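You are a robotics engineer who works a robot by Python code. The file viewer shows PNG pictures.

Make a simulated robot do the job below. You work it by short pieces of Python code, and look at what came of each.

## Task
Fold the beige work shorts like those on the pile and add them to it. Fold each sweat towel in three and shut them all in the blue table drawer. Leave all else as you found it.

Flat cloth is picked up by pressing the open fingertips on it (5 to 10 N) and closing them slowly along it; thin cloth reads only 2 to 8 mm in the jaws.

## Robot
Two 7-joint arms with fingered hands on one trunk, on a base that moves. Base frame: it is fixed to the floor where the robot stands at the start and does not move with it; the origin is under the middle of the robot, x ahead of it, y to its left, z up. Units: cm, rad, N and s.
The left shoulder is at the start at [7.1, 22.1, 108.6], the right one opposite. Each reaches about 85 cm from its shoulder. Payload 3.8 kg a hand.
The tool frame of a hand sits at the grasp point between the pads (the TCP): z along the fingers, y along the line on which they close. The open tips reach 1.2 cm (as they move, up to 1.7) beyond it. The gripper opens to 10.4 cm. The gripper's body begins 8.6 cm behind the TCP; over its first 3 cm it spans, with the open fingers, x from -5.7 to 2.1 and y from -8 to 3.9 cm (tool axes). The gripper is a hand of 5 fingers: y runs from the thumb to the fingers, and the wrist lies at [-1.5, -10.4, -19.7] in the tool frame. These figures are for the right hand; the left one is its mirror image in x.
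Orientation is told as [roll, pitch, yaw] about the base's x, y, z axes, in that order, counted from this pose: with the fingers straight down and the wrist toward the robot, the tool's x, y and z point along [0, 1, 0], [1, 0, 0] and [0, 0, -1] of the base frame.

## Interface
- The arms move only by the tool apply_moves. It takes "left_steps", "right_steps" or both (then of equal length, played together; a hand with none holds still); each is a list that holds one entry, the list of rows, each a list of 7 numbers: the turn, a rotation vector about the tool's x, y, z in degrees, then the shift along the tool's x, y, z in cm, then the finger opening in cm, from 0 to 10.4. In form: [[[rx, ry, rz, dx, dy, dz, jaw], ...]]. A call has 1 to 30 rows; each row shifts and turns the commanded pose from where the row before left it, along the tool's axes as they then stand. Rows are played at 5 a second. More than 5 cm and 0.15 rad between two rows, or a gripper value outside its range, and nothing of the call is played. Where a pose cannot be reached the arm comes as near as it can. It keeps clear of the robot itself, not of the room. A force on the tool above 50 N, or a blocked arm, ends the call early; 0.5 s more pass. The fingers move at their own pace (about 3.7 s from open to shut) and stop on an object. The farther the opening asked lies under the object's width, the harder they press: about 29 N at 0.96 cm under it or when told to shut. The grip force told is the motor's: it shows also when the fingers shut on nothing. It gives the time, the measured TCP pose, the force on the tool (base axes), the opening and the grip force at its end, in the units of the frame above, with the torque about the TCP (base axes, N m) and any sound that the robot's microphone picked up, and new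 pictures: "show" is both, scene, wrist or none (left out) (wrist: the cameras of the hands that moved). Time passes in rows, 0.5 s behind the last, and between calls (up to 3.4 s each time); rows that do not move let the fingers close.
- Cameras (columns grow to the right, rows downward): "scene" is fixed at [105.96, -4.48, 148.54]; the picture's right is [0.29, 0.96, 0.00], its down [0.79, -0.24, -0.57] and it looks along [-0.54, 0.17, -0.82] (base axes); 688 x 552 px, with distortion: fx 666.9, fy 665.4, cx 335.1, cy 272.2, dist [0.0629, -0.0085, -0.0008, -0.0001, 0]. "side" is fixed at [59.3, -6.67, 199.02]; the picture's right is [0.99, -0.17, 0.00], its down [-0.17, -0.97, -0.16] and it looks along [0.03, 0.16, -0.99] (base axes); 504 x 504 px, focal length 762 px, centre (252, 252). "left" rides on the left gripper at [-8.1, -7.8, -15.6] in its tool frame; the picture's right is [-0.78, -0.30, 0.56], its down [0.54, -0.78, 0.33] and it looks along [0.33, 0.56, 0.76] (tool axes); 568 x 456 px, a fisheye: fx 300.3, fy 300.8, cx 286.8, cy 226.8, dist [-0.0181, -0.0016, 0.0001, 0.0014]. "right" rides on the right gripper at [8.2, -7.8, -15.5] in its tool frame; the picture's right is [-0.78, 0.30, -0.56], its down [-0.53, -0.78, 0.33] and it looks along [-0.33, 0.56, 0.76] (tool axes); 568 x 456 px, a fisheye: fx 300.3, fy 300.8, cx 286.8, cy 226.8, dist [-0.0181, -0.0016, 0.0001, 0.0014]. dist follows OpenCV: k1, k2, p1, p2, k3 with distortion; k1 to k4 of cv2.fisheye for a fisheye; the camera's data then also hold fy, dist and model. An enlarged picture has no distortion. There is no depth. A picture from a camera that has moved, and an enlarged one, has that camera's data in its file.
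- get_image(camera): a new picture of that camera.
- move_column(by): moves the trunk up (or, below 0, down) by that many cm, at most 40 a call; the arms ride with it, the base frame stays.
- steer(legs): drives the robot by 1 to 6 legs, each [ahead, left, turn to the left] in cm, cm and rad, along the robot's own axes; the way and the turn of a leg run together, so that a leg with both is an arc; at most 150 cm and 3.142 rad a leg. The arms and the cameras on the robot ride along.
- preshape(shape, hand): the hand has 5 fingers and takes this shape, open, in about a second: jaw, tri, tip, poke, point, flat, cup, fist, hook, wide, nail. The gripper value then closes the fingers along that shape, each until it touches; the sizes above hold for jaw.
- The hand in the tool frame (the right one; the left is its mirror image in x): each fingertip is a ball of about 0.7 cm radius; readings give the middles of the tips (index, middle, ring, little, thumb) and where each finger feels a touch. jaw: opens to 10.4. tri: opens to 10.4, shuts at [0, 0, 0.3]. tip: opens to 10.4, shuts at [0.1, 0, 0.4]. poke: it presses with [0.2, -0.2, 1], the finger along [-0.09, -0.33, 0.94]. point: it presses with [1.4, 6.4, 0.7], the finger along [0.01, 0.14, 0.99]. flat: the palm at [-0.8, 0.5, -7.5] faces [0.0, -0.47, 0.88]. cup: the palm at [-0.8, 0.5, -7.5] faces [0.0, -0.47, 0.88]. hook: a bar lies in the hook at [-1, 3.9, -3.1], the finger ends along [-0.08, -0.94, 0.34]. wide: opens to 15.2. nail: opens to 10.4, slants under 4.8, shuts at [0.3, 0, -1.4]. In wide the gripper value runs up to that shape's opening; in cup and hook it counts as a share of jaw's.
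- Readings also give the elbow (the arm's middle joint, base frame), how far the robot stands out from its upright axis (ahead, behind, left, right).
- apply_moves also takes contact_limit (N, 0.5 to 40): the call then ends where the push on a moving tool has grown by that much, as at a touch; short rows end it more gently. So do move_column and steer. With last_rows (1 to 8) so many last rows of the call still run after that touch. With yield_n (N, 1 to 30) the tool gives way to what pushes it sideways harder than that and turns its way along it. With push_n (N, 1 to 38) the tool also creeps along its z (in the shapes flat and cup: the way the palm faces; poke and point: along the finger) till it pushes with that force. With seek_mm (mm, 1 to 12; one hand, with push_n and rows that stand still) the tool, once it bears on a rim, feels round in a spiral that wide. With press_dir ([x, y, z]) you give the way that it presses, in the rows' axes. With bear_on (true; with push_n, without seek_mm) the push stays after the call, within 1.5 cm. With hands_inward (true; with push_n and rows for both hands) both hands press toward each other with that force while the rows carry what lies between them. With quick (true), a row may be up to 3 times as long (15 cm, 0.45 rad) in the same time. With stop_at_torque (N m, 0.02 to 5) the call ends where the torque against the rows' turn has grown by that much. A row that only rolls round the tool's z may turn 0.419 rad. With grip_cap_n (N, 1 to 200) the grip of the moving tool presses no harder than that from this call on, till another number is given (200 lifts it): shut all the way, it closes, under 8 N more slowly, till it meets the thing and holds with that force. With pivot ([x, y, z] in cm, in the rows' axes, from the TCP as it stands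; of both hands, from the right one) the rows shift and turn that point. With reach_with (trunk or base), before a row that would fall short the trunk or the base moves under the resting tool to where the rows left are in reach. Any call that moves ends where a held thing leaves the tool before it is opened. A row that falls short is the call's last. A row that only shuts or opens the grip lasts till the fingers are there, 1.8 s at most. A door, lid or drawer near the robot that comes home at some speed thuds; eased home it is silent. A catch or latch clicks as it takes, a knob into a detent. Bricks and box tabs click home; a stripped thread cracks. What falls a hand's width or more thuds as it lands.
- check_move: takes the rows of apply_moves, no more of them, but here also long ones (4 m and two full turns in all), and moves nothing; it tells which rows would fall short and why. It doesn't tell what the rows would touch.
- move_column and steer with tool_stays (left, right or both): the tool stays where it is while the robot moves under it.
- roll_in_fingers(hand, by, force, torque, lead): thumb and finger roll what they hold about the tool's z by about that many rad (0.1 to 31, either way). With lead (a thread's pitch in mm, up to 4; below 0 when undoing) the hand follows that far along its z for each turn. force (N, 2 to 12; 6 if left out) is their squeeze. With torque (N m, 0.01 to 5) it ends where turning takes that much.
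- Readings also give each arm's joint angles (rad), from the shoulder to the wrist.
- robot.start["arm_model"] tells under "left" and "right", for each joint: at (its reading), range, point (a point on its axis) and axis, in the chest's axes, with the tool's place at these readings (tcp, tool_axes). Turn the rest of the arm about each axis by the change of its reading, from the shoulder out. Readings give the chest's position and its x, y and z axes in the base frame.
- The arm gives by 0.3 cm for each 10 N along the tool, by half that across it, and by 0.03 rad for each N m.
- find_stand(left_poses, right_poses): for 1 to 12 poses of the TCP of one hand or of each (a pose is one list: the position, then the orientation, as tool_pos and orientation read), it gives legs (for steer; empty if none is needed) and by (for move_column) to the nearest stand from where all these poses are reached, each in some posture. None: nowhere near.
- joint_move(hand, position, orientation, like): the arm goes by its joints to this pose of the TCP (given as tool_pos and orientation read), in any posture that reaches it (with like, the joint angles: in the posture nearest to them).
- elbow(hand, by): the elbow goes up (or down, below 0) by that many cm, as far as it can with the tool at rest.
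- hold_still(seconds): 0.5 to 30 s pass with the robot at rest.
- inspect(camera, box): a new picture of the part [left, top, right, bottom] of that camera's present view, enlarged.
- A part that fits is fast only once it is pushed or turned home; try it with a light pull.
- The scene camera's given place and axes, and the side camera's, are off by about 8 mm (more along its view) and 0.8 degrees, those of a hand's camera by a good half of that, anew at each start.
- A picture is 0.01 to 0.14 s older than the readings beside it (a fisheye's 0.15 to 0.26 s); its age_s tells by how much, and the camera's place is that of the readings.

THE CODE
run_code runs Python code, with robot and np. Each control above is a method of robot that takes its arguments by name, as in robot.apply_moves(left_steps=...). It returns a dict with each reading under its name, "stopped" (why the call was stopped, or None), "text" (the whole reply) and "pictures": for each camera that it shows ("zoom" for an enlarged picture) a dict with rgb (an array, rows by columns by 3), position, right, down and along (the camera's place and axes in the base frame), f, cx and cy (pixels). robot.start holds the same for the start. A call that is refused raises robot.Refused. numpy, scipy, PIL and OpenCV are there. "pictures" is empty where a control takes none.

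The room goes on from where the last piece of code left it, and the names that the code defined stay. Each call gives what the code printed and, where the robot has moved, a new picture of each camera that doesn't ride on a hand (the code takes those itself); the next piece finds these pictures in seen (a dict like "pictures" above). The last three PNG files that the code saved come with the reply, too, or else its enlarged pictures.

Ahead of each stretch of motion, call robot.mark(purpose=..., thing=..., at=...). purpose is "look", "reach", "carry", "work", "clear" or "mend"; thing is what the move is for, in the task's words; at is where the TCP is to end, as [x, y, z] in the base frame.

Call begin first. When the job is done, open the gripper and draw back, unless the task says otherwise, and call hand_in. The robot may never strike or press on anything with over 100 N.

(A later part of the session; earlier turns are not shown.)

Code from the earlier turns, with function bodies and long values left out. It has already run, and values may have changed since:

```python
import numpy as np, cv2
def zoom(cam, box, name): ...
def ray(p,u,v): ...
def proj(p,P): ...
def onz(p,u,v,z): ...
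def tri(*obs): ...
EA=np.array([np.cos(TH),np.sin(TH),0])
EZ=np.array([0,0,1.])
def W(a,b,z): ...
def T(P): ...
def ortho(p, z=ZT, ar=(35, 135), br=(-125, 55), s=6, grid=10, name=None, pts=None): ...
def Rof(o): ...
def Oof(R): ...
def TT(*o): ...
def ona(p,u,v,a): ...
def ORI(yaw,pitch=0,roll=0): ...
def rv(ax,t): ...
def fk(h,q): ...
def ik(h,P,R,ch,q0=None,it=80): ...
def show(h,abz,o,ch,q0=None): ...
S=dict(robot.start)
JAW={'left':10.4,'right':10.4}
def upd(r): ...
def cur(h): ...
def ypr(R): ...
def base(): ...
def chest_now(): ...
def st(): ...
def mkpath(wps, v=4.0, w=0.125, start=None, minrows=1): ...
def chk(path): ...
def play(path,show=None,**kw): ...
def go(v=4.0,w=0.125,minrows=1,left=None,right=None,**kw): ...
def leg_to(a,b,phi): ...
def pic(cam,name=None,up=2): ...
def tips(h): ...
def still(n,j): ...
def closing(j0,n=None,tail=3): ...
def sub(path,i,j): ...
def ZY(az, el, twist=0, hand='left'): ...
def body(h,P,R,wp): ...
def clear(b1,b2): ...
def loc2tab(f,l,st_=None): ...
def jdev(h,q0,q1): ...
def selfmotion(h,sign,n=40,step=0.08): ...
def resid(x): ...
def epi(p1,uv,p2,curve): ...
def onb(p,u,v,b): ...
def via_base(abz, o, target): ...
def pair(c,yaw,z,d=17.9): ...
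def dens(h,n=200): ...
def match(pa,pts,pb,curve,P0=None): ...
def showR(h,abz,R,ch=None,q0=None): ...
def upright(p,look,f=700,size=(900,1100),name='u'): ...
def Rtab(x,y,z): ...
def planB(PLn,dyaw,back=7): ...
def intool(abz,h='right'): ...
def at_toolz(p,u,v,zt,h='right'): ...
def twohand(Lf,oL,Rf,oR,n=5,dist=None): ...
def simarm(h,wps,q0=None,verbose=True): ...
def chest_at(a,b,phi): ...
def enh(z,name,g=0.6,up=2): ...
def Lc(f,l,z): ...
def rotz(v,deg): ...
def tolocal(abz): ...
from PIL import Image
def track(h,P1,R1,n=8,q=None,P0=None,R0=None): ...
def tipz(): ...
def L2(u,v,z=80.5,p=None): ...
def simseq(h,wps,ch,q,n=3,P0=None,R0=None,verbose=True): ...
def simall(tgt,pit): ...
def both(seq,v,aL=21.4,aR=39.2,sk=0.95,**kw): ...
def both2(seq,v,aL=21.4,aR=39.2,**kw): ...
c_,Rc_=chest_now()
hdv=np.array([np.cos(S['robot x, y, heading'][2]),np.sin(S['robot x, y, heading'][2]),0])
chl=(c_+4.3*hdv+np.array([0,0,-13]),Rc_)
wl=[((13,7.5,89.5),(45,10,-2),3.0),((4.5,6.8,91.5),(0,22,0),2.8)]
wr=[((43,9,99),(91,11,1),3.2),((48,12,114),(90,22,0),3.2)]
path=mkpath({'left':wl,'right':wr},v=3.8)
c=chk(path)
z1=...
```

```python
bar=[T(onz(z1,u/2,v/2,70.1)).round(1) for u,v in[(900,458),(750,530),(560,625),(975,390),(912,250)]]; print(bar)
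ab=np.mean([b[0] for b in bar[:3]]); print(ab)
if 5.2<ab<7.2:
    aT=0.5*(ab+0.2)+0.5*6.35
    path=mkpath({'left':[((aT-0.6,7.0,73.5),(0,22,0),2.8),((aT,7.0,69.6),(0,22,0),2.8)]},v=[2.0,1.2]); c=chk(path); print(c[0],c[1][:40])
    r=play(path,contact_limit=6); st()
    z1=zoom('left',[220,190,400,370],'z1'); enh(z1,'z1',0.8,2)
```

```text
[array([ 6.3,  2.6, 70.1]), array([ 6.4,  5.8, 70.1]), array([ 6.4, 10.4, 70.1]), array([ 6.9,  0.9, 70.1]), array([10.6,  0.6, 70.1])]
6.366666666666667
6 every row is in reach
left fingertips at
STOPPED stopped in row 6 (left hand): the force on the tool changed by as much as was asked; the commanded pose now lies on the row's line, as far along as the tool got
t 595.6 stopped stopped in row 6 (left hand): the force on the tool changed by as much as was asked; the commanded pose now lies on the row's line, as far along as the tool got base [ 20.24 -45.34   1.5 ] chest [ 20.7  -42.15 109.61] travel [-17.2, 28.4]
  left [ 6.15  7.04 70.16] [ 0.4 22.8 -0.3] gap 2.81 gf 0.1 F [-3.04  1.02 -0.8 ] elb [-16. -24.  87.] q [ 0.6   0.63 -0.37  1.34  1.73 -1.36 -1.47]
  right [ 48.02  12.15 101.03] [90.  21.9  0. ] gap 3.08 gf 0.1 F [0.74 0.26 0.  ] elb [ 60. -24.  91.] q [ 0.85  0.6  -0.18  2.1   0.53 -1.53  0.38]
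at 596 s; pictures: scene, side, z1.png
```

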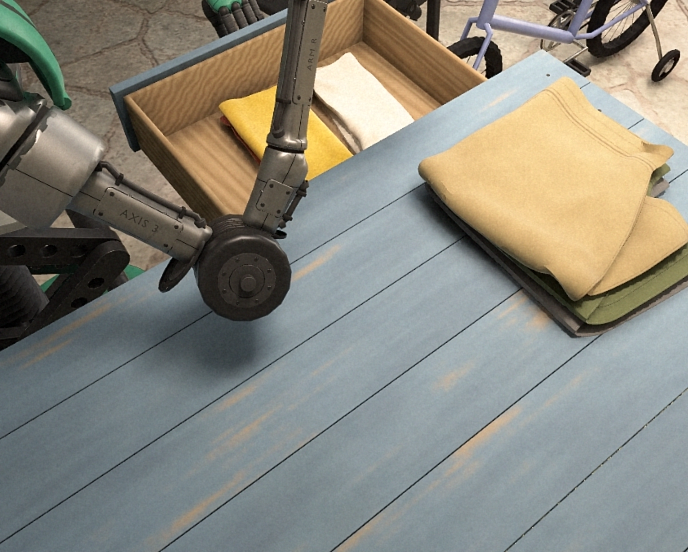

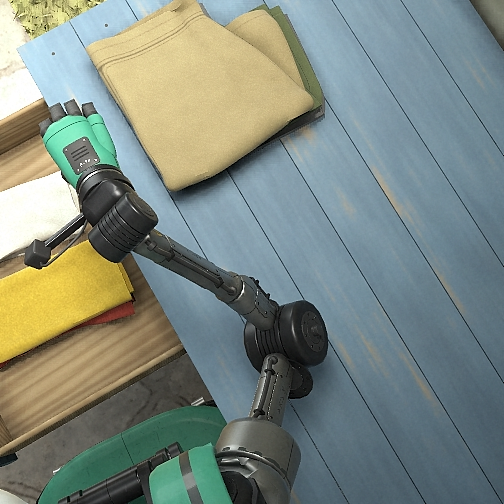

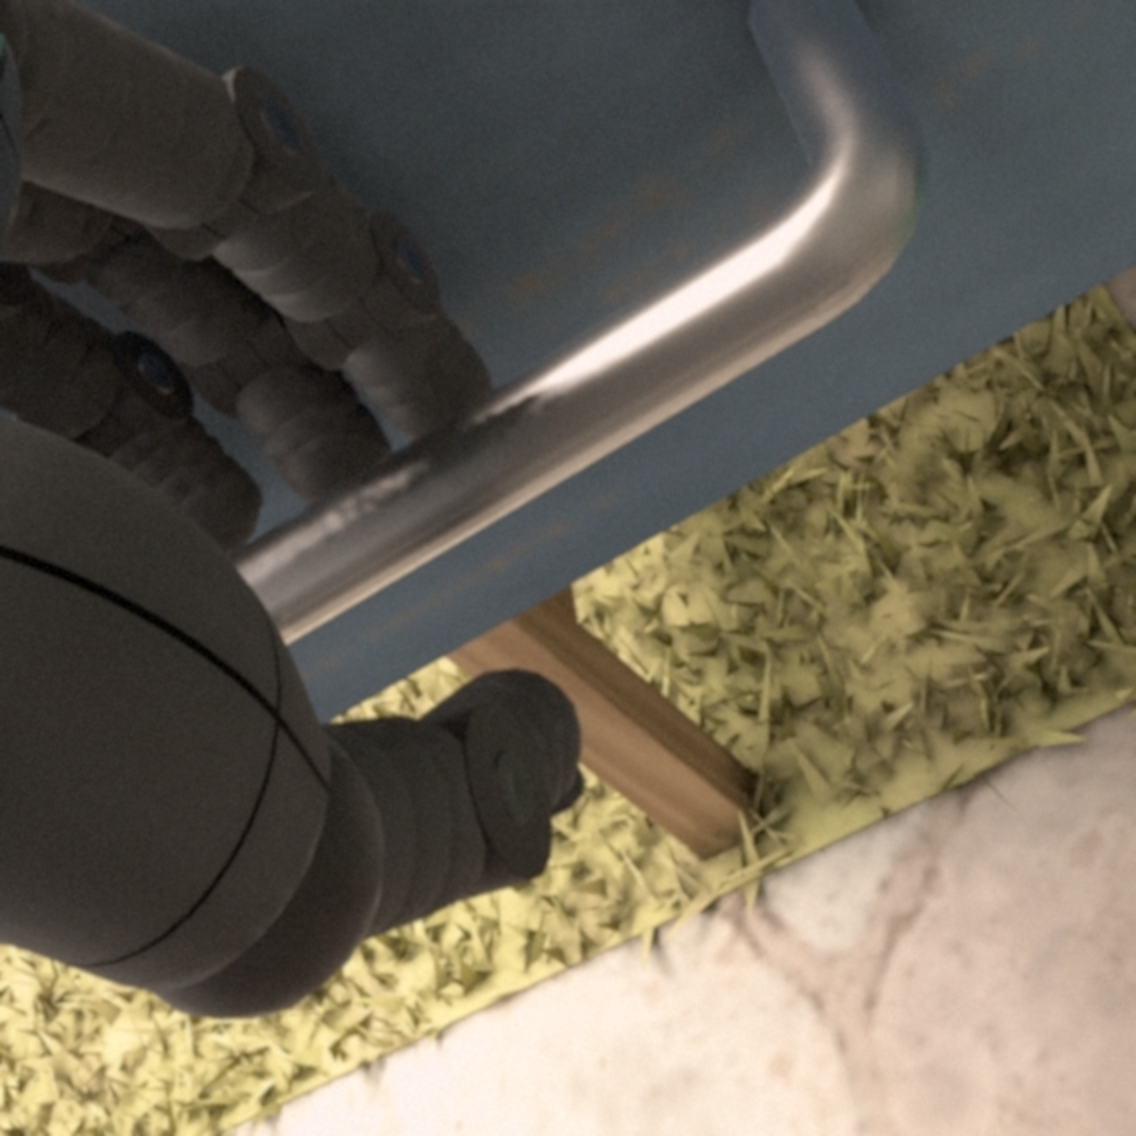

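```python
robot.mark(purpose='work',thing='blue table drawer, shut it',at=list(W(42.8,7.0,69.6)))
Pn,Rn=cur('left'); dv=Rn.T@(W(6.15,7.04,69.6)-Pn)
rows=closing(2.8,n=6,tail=3)
for k in(1,2,3): rows[k][3:6]=list(dv/3)
r=upd(robot.apply_moves(left_steps=[rows],grip_cap_n=30)); JAW['left']=0; st(); print(r.get('left_touch'),tips('left'))
z1=zoom('left',[220,190,400,370],'z1'); enh(z1,'z1',0.8,2)
p0=T(cur('left')[0]); o0=tuple(ypr(cur('left')[1]))
path=mkpath({'left':[((43.5,p0[1],p0[2]),None,0)]},v=1.6); c=chk(path); print(c[0],c[1][:60])
```

```text
t 598.2 stopped None base [ 20.23 -45.34   1.5 ] chest [ 20.71 -42.12 109.61] travel [-17.2, 28.4]
  left [ 6.29  6.92 69.31] [-0.2 21.9 -0.2] gap 0.35 gf 28.6 F [-2.07  0.45 -0.8 ] elb [-16. -24.  87.] q [ 0.6   0.62 -0.38  1.33  1.72 -1.36 -1.48]
  right [ 48.02  12.18 101.01] [90.  21.9  0. ] gap 3.08 gf 0.0 F [0.58 0.42 0.1 ] elb [ 60. -24.  91.] q [ 0.85  0.6  -0.18  2.1   0.53 -1.53  0.38]
[[-0.55, 1.08, -1.39], None, [2.97, 0.98, -1.23], [4.14, 1.07, -1.35], None] [array([ 7.03,  6.43, 69.28]), array([ 6.72,  8.03, 69.25]), array([ 6.7 ,  9.74, 69.43]), array([ 7.22, 11.08, 70.94]), array([ 6.28,  7.05, 69.54])]
24 every row is in reach
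left fingertips at the last pose, as n
at 598 s; pictures: scene, side, z1.png
```

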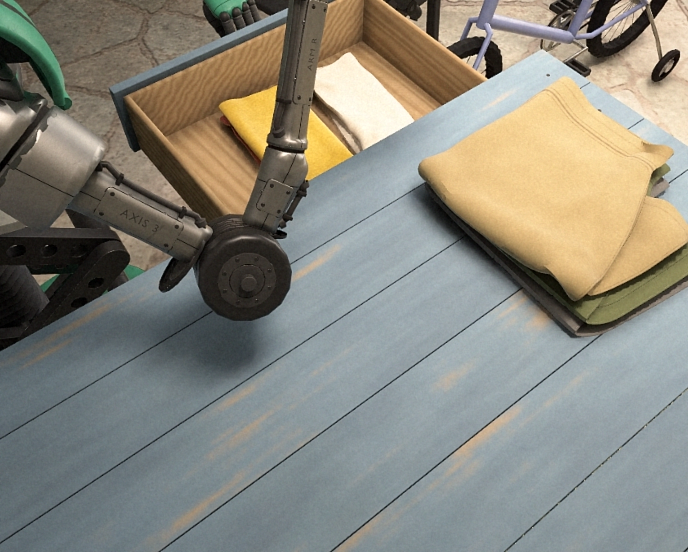

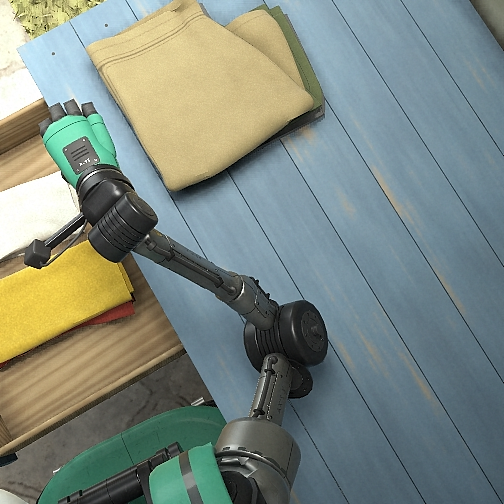

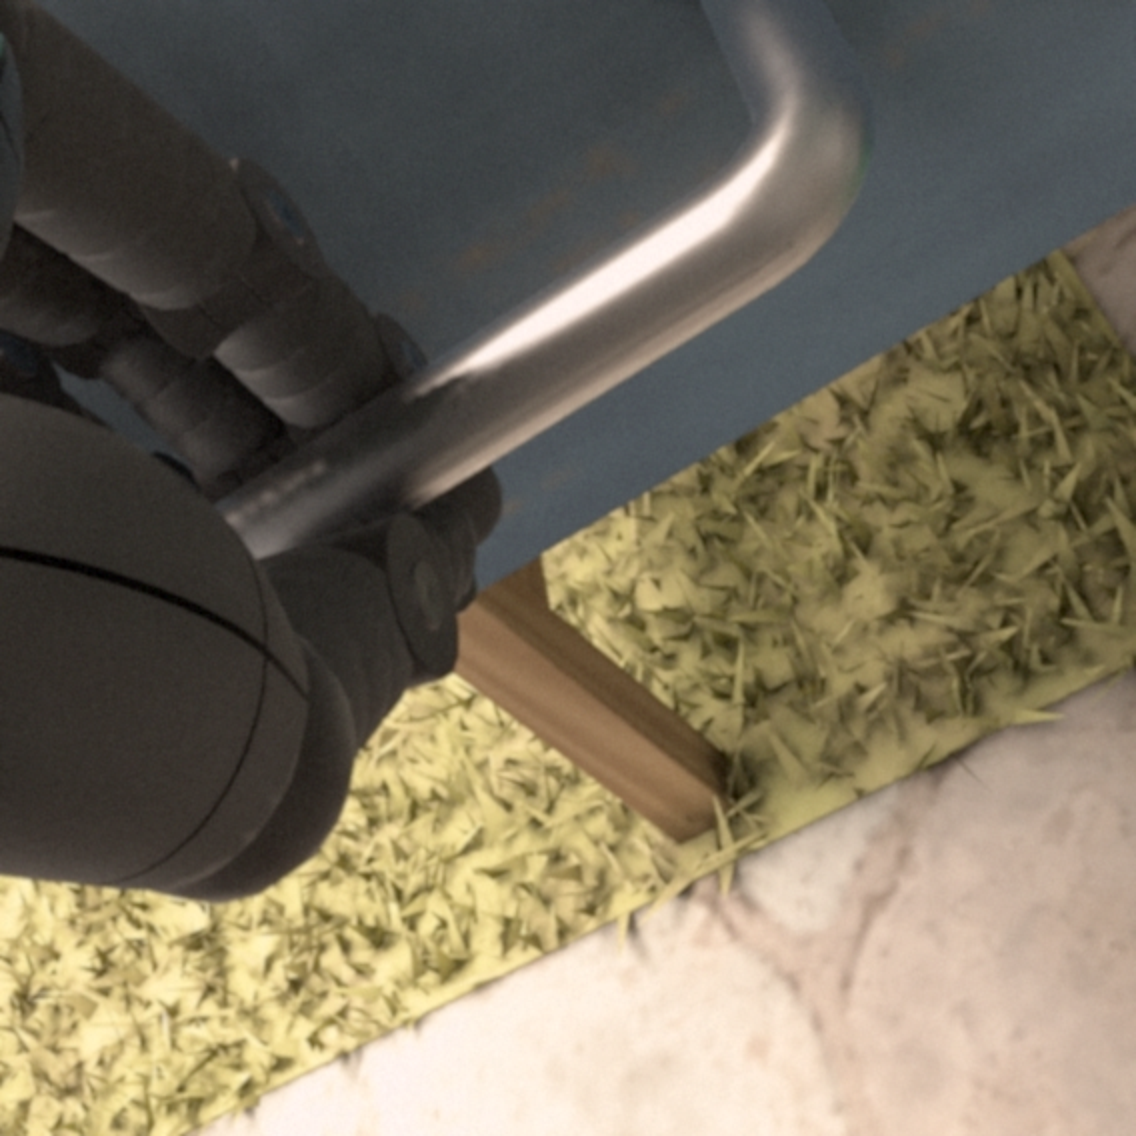

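```python
Pn,Rn=cur('left'); ua_=Rn.T@EA
steps=[0.4,0.8,1.2]+[1.5]*19+[1.0,0.6]; print(sum(steps))
rows=[[0,0,0,*(ua_*s_).round(4).tolist(),0] for s_ in steps]
r=upd(robot.apply_moves(left_steps=[rows],yield_n=8)); st(); print(r['text'][:700])
pl=pic('left','la')
```

```text
32.5
t 599.5 stopped stopped in row 4 (left hand): the held thing left the tool; the commanded pose is now the measured one base [ 20.26 -45.33   1.5 ] chest [ 20.87 -42.14 109.63] travel [-17.2, 28.4]
  left [ 7.78  6.89 69.05] [ 0.  22.  -0.4] gap 0.24 gf 29.0 F [ 5.26  1.25 -0.5 ] elb [-16. -24.  87.] q [ 0.6   0.6  -0.39  1.33  1.7  -1.35 -1.47]
  right [ 48.19  12.13 100.98] [90.  21.9  0.1] gap 3.08 gf 0.0 F [ 0.33  0.31 -0.3 ] elb [ 60. -24.  91.] q [ 0.85  0.6  -0.18  2.1   0.52 -1.53  0.38]
time_s: 599.5
left_tool_pos: [4.91, 9.16, 69.05]
left_orientation: [-0.007, -0.384, 0.354]
left_ft_force: [4.5, 3.0, -0.5]
left_ft_torque: [-0.09, 0.04, -0.2]
left_finger_gap: 0.24
left_finger_force: 29.0
left_shape: jaw
left_fingertips: [[-0.66, 0.77, 0.26], [1.02, 0.31, 0.19], [2.82, 0.42, 0.03], [4.27, 1.41, -1.2], [0.14, 0.29, -0.22]]
left_touch: [[-0.75, 1.18, -1.64], -, [3.15, 1.32, -1.44], [4.21, 1.11, -1.53], -]
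left_joint angles: [0.6, 0.597, -0.393, 1.33, 1.7, -1.346, -1.47]
left_elbow: [-6.41, -27.61, 86.92]
right_tool_pos: [41.0, 28.08, 100.98]
right_orientation: [0.002, -0.382, 1.925]
right_ft_force: [0.2, 0.4, -0.3]
right_ft_torque: [0.0, 0.04, 0.03]
right_finger_gap: 3.08
righ
at 599 s; pictures: scene, side, la.png
```

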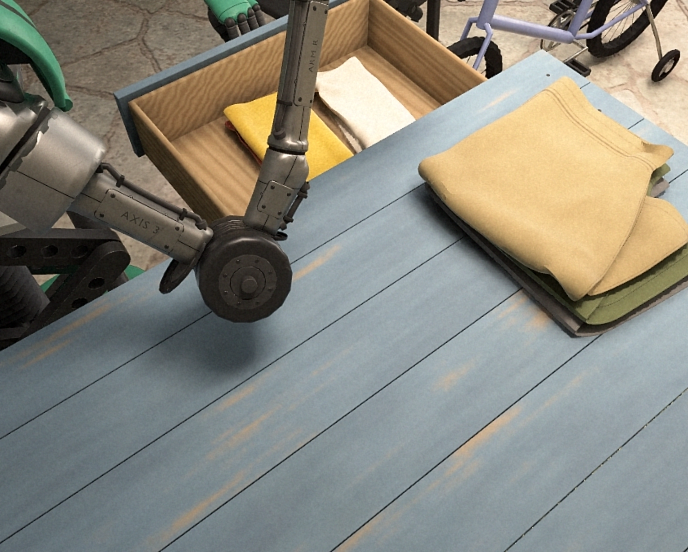

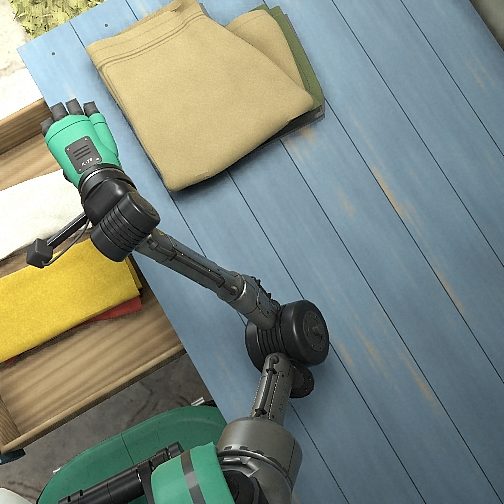

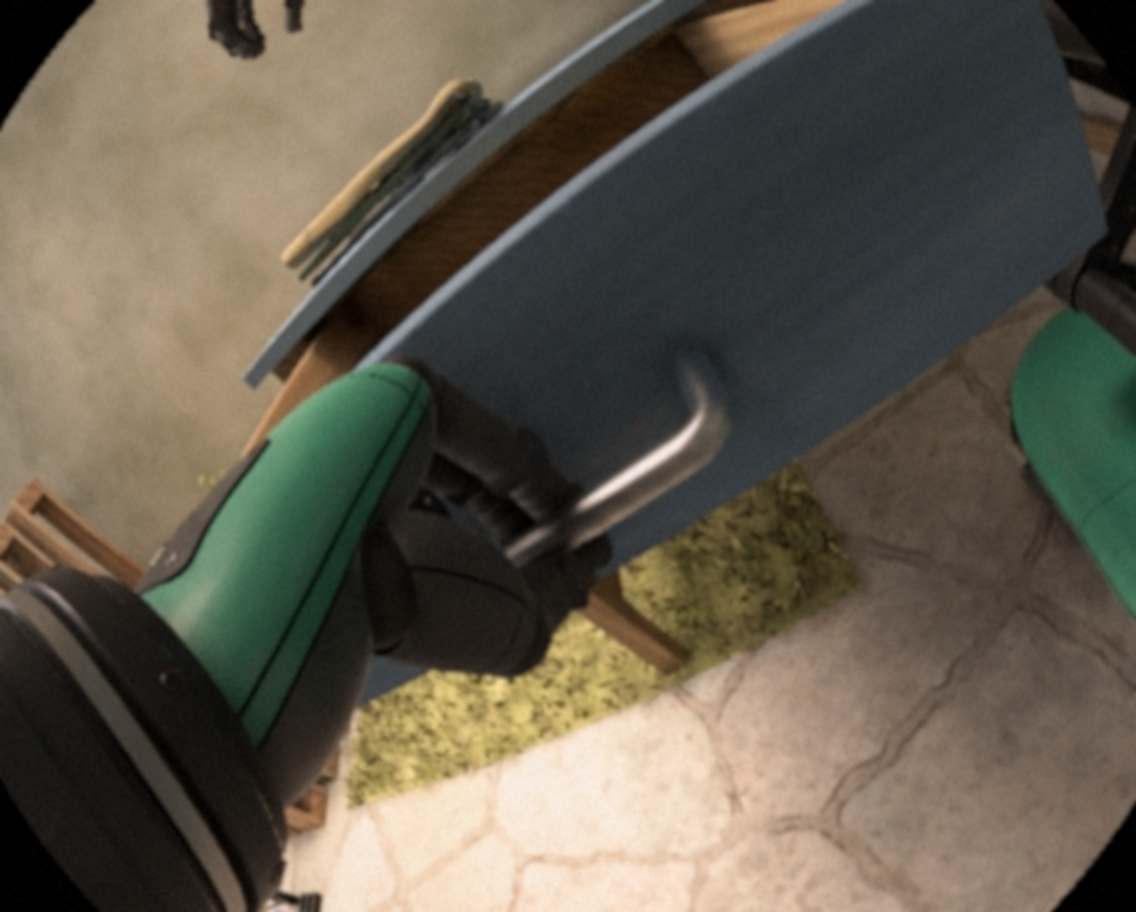

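```python
Pn,Rn=cur('left'); ua_=Rn.T@EA
steps=[0.4,0.8,1.2]+[1.5]*18+[1.0,0.6]; print(sum(steps))
rows=[[0,0,0,*(ua_*s_).round(4).tolist(),0] for s_ in steps]
r=upd(robot.apply_moves(left_steps=[rows],yield_n=8)); st(); print(r.get('left_touch'))
pl=pic('left','la')
```

```text
31.0
t 600.9 stopped stopped in row 5 (left hand): the held thing left the tool; the commanded pose is now the measured one base [ 20.18 -45.34   1.51] chest [ 20.75 -42.16 109.62] travel [-17.2, 28.4]
  left [ 9.61  6.88 68.87] [ 0.4 22.  -0.5] gap 0.14 gf 28.8 F [ 5.46  1.5  -0.4 ] elb [-15. -24.  86.] q [ 0.6   0.56 -0.41  1.34  1.67 -1.32 -1.44]
  right [ 47.92  12.2  100.98] [90.1 21.9  0. ] gap 3.08 gf 0.2 F [ 0.23  0.34 -0.1 ] elb [ 60. -24.  91.] q [ 0.85  0.6  -0.18  2.1   0.52 -1.53  0.38]
[[-0.62, 1.25, -1.84], None, [3.07, 1.1, -1.65], [4.21, 1.18, -1.71], None]
at 601 s; pictures: scene, side, la.png
```

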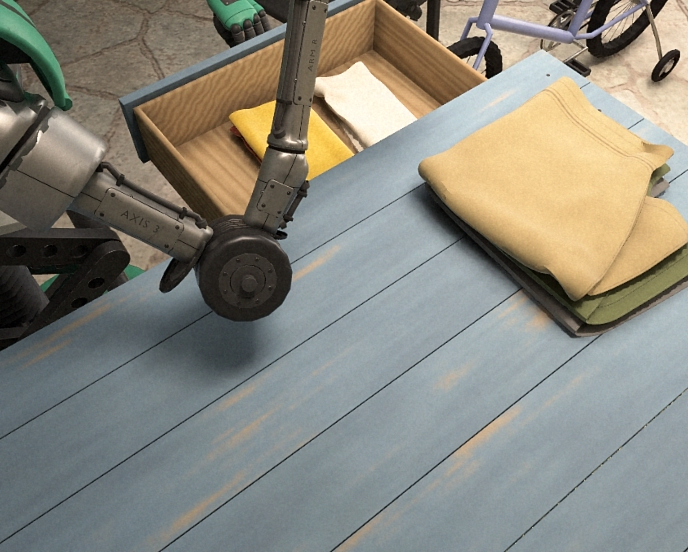

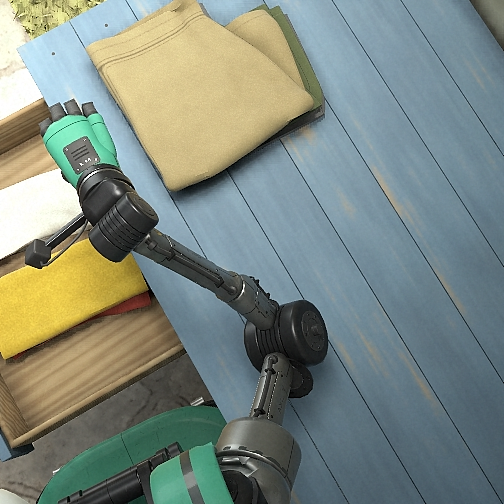

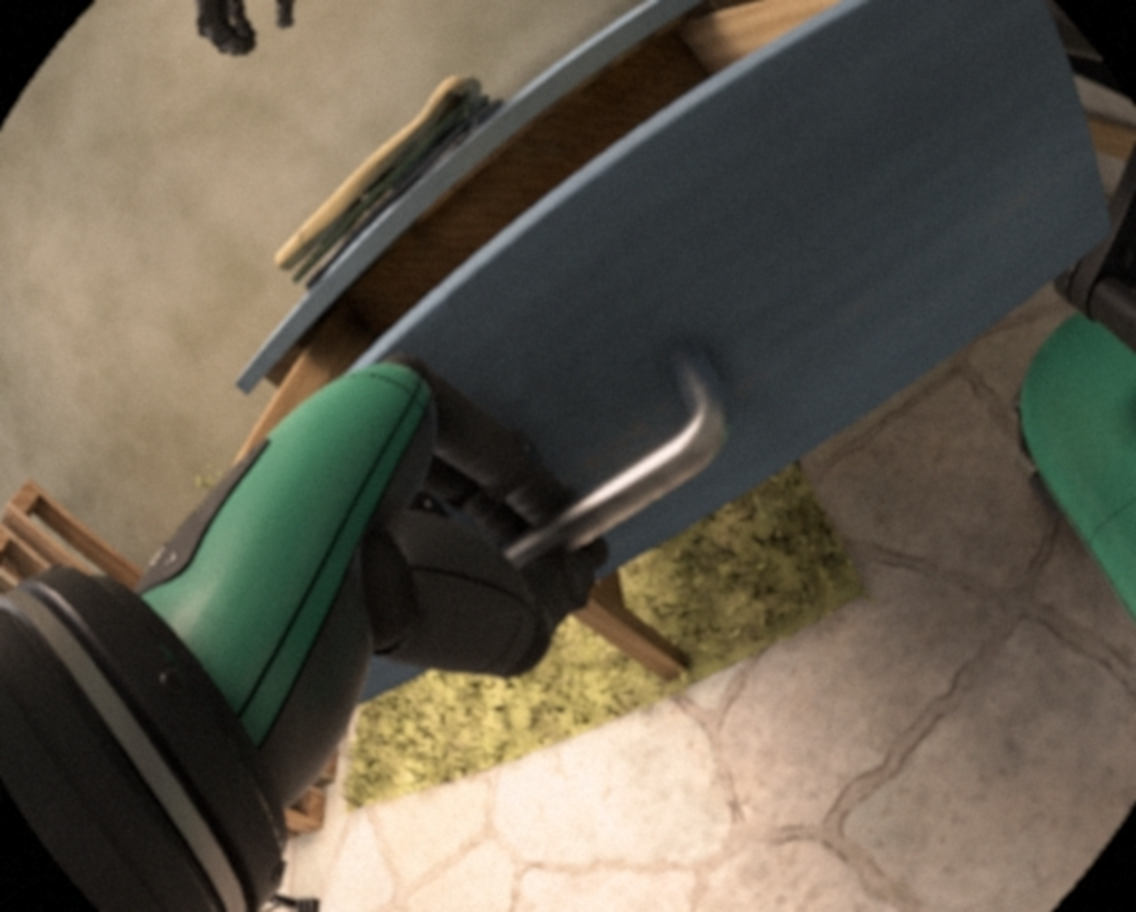

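```python
Pn,Rn=cur('left'); ua_=Rn.T@EA; uz_=Rn.T@EZ
steps=[0.3,0.7,1.1]+[1.5]*17+[1.0,0.6]; print(sum(steps))
rows=[[0,0,0,*(uz_*0.2).round(4).tolist(),1.3],[0,0,0,*(uz_*0.2).round(4).tolist(),1.3],[0,0,0,0,0,0,1.3]]+[[0,0,0,*(ua_*s_).round(4).tolist(),1.3] for s_ in steps]
r=upd(robot.apply_moves(left_steps=[rows])); JAW['left']=1.3; st(); print(r.get('left_touch'))
pl=pic('left','la')
```

```text
29.2
t 606.3 stopped None base [ 20.84 -45.27   1.5 ] chest [ 20.45 -42.19 109.62] travel [-17.2, 28.4]
  left [37.69  7.03 69.02] [ 1.  22.8 -0.5] gap 1.32 gf 0.0 F [-17.67  -2.53  -1.8 ] elb [  1. -18.  86.] q [ 0.82  0.02 -0.69  1.08  1.32 -1.   -1.19]
  right [ 47.55  12.19 101.06] [90.4 21.9 -0.1] gap 3.08 gf 0.0 F [ 0.51  0.24 -0.1 ] elb [ 60. -24.  91.] q [ 0.85  0.6  -0.18  2.1   0.52 -1.53  0.38]
[None, [1.08, 4.89, -2.88], None, None, None]
at 606 s; pictures: scene, side, la.png
```

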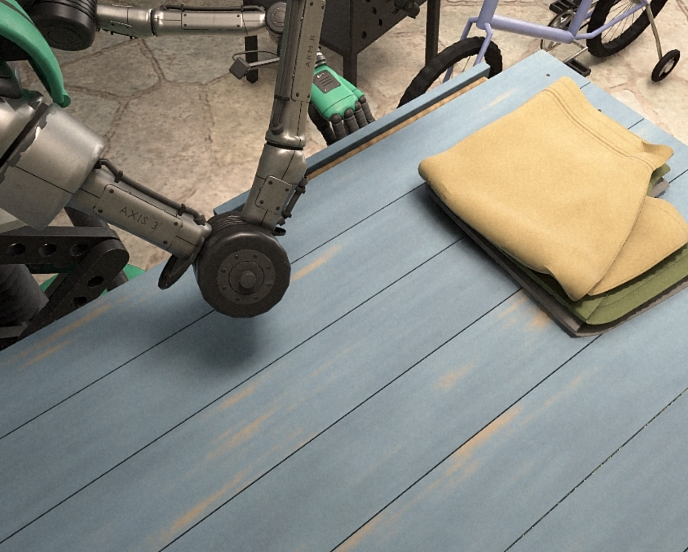

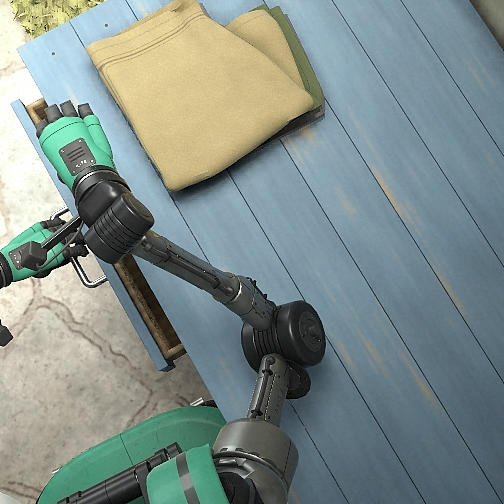

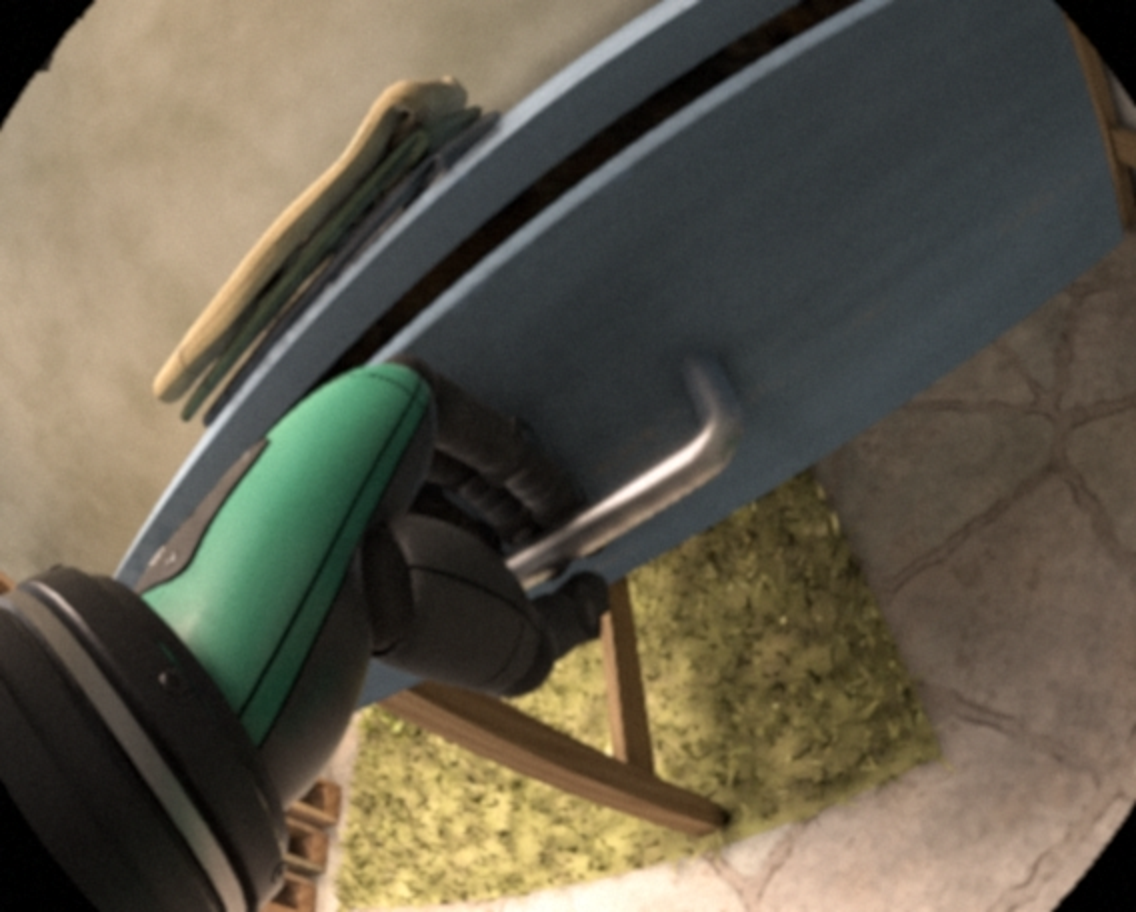

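```python
Pn,Rn=cur('left'); ua_=Rn.T@EA
steps=[0.3]+[0.5]*7+[0.3]*10; print(sum(steps))
rows=[[0,0,0,*(ua_*s_).round(4).tolist(),1.3] for s_ in steps]
r=upd(robot.apply_moves(left_steps=[rows],contact_limit=10)); st(); print(r.get('left_touch')); print([l for l in r['text'].split('\n') if 'sound' in l.lower() or 'micro' in l.lower() or 'click' in l.lower() or 'thud' in l.lower()])
pl=pic('left','la')
z1=zoom('side',[100,260,260,420],'z1'); enh(z1,'z1',0.9,2)
```

```text
6.8
t 610.2 stopped stopped in row 17 (left hand): the force on the tool changed by as much as was asked; the commanded pose now lies on the row's line, as far along as the tool got base [ 20.87 -45.27   1.5 ] chest [ 20.51 -42.18 109.57] travel [-17.2, 28.4]
  left [43.18  7.1  69.  ] [ 1.2 23.4  0. ] gap 1.3 gf 0.0 F [-12.66  -2.25  -1.8 ] elb [  3. -14.  90.] q [ 1.07  0.01 -1.14  0.9   1.74 -0.73 -1.21]
  right [ 47.64  12.17 101.09] [90.2 22.  -0.1] gap 3.08 gf 0.1 F [ 0.33  0.31 -0.1 ] elb [ 60. -24.  91.] q [ 0.85  0.6  -0.18  2.1   0.53 -1.53  0.38]
[None, [1.25, 4.98, -2.76], None, None, None]
['heard: thud']
at 610 s; pictures: scene, side, la.png, z1.png
```

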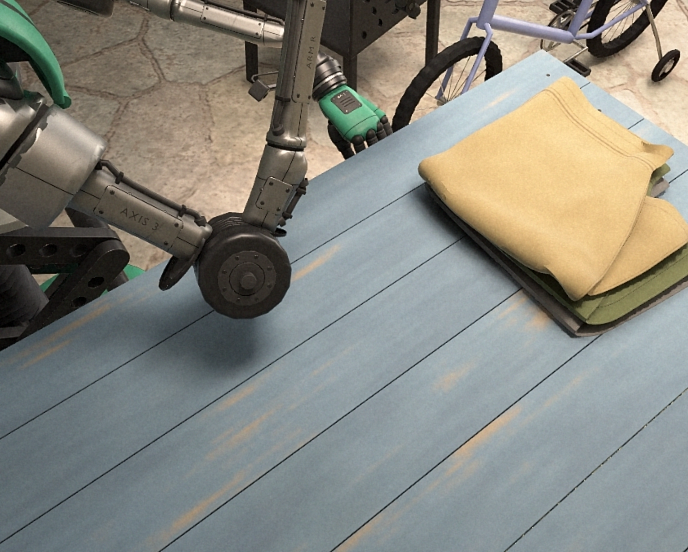

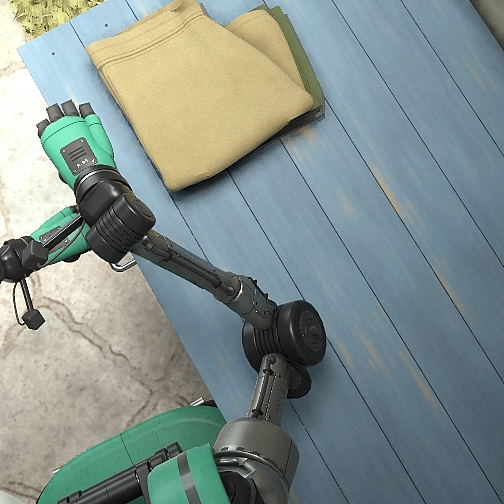

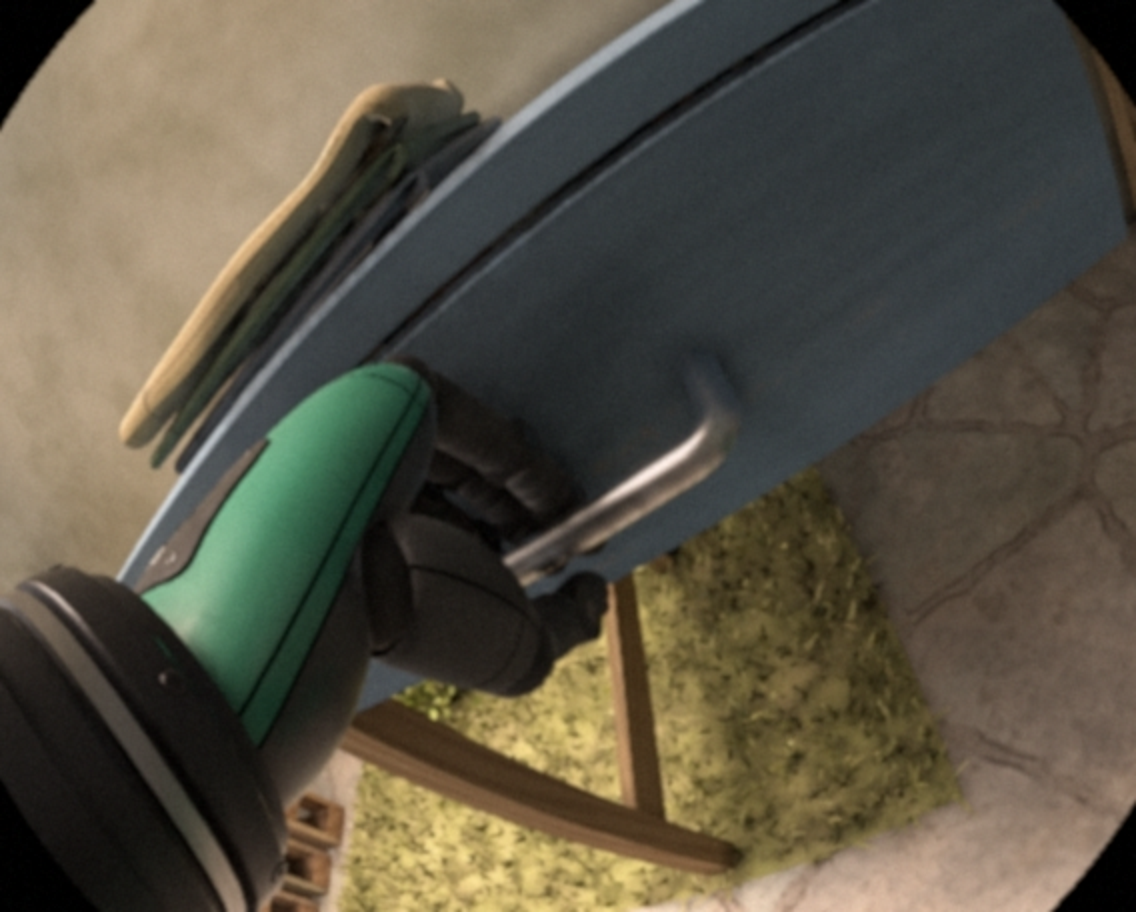

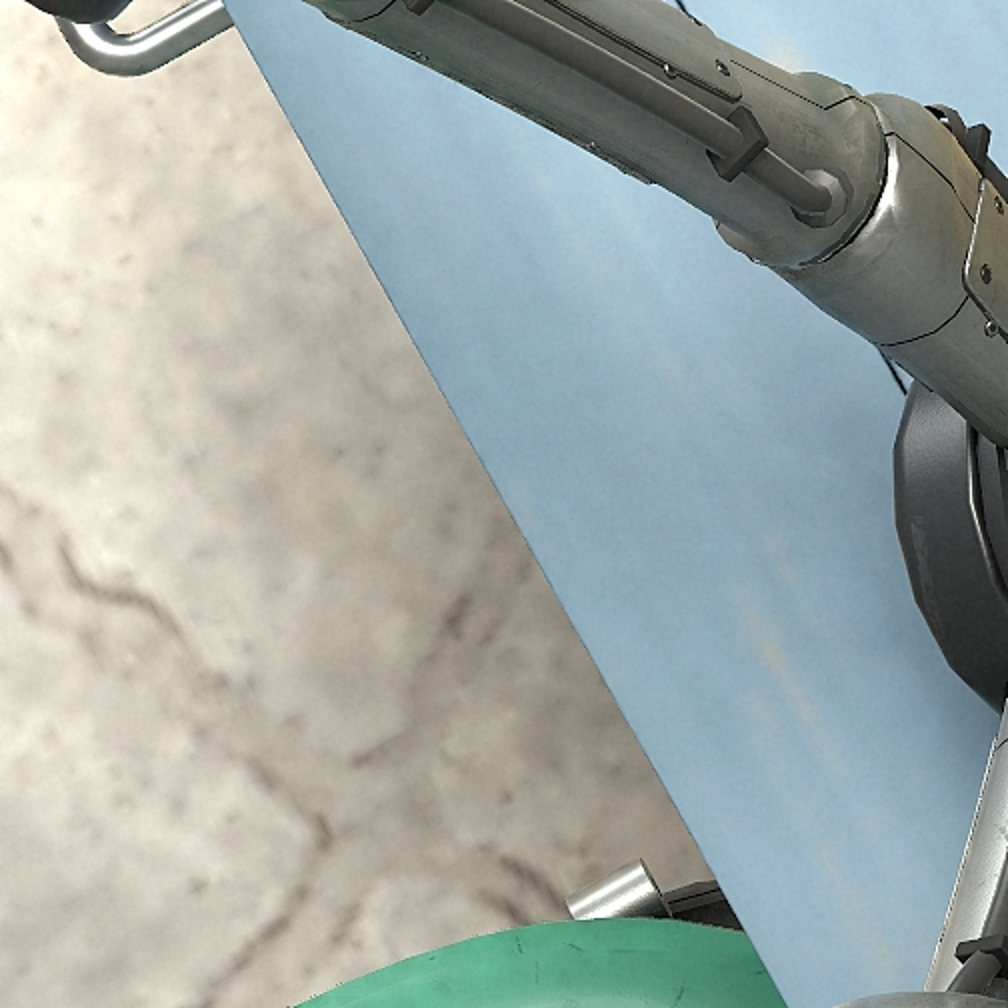

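```python
robot.mark(purpose='clear',thing='blue table drawer handle',at=list(W(35,4,86)))
Pn,Rn=cur('left'); ua_=Rn.T@EA; uz_=Rn.T@EZ
rows=[[0,0,0,*(-ua_*0.35).round(4).tolist(),1.3],[0,0,0,*(-ua_*0.3+uz_*0.1).round(4).tolist(),1.8],[0,0,0,*(-ua_*0.25+uz_*0.2).round(4).tolist(),2.4],[0,0,0,*(uz_*0.3).round(4).tolist(),2.4]]
r=upd(robot.apply_moves(left_steps=[rows])); JAW['left']=2.4; st(); print(r.get('left_touch'),tips('left'))
z1=zoom('left',[220,190,400,370],'z1'); enh(z1,'z1',0.7,2)
```

```text
t 611.5 stopped None base [ 20.84 -45.27   1.5 ] chest [ 20.58 -42.1  109.58] travel [-17.2, 28.4]
  left [42.51  7.22 69.6 ] [ 1.3 22.2 -0.4] gap 2.67 gf 0.0 F [-5.63  2.08 -2.2 ] elb [  2. -14.  91.] q [ 1.08  0.04 -1.15  0.94  1.72 -0.74 -1.15]
  right [ 47.67  12.27 100.98] [90.3 21.9  0. ] gap 3.08 gf 0.0 F [0.4  0.49 0.  ] elb [ 60. -24.  91.] q [ 0.85  0.6  -0.18  2.1   0.53 -1.53  0.38]
[None, [1.16, 5.69, -2.97], None, None, None] [array([44.4 ,  6.6 , 69.98]), array([44.84,  8.39, 70.08]), array([44.33, 10.02, 70.2 ]), array([43.94, 11.48, 71.47]), array([40.71,  7.23, 68.48])]
at 612 s; pictures: scene, side, z1.png
```

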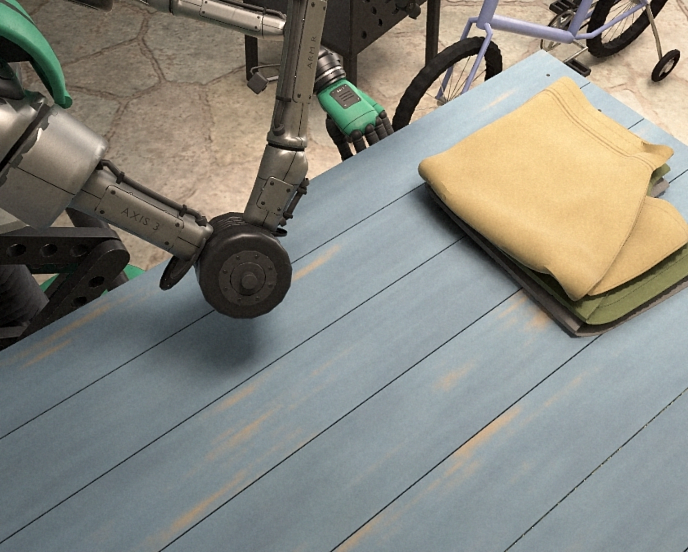

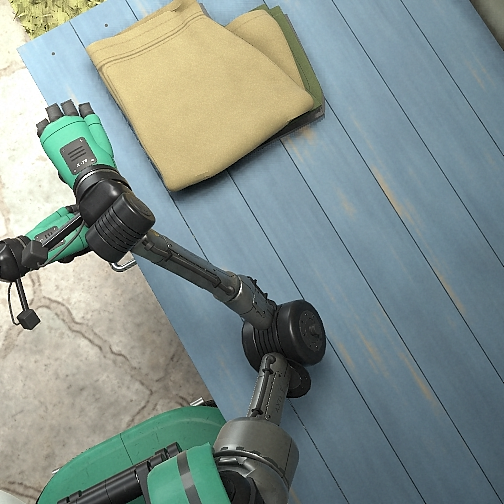

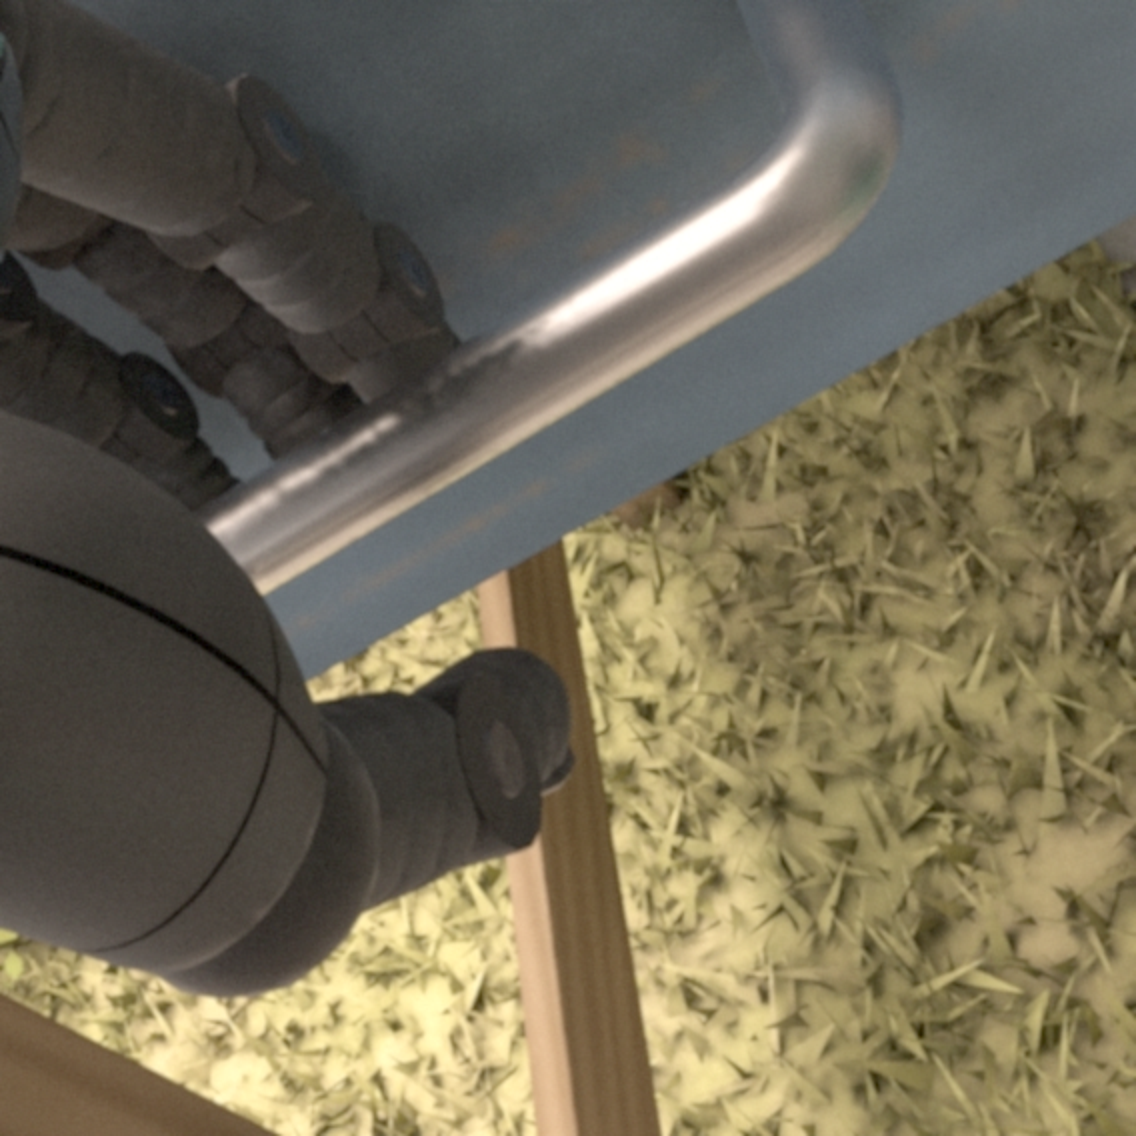

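```python
path=mkpath({'left':[((42.15,7.2,71.2),None,2.6),((41.3,7.1,73.6),None,2.8),((35,5.5,80),(8,22,0),4.0),((26,2,88),(30,20,0),5.0)]},v=[0.8,1.2,2.6,3.2]); c=chk(path); print(c[0],c[1][:40])
r=play(path); st(); print([l for l in r['text'].split('\n') if 'heard' in l])
pl=pic('left','la'); ps=pic('side'); pc=pic('scene')
s0=robot.start['pictures']['side']['rgb']
Image.fromarray(np.hstack([s0,ps['rgb']])).resize((2016,1008),Image.LANCZOS).save('cmp_side.png')
Image.fromarray(np.hstack([robot.start['pictures']['scene']['rgb'],pc['rgb']])).save('cmp_scene.png')
```

```text
12 every row is in reach
left fingertips at
t 614.8 stopped None base [ 20.84 -45.27   1.5 ] chest [ 20.63 -42.15 109.58] travel [-17.2, 28.4]
  left [26.31  1.98 88.34] [29.3 19.5  0.4] gap 4.94 gf 0.2 F [ 0.97  0.6  -0.1 ] elb [-19. -17.  96.] q [ 1.14  0.78 -1.07  2.16  0.95 -0.86  0.29]
  right [ 47.71  12.23 101.02] [90.3 21.9  0. ] gap 3.08 gf 0.1 F [ 0.55  0.33 -0.1 ] elb [ 60. -24.  91.] q [ 0.85  0.6  -0.18  2.1   0.53 -1.53  0.38]
[]
at 615 s; pictures: scene, side, la.png, cmp_scene.png
```

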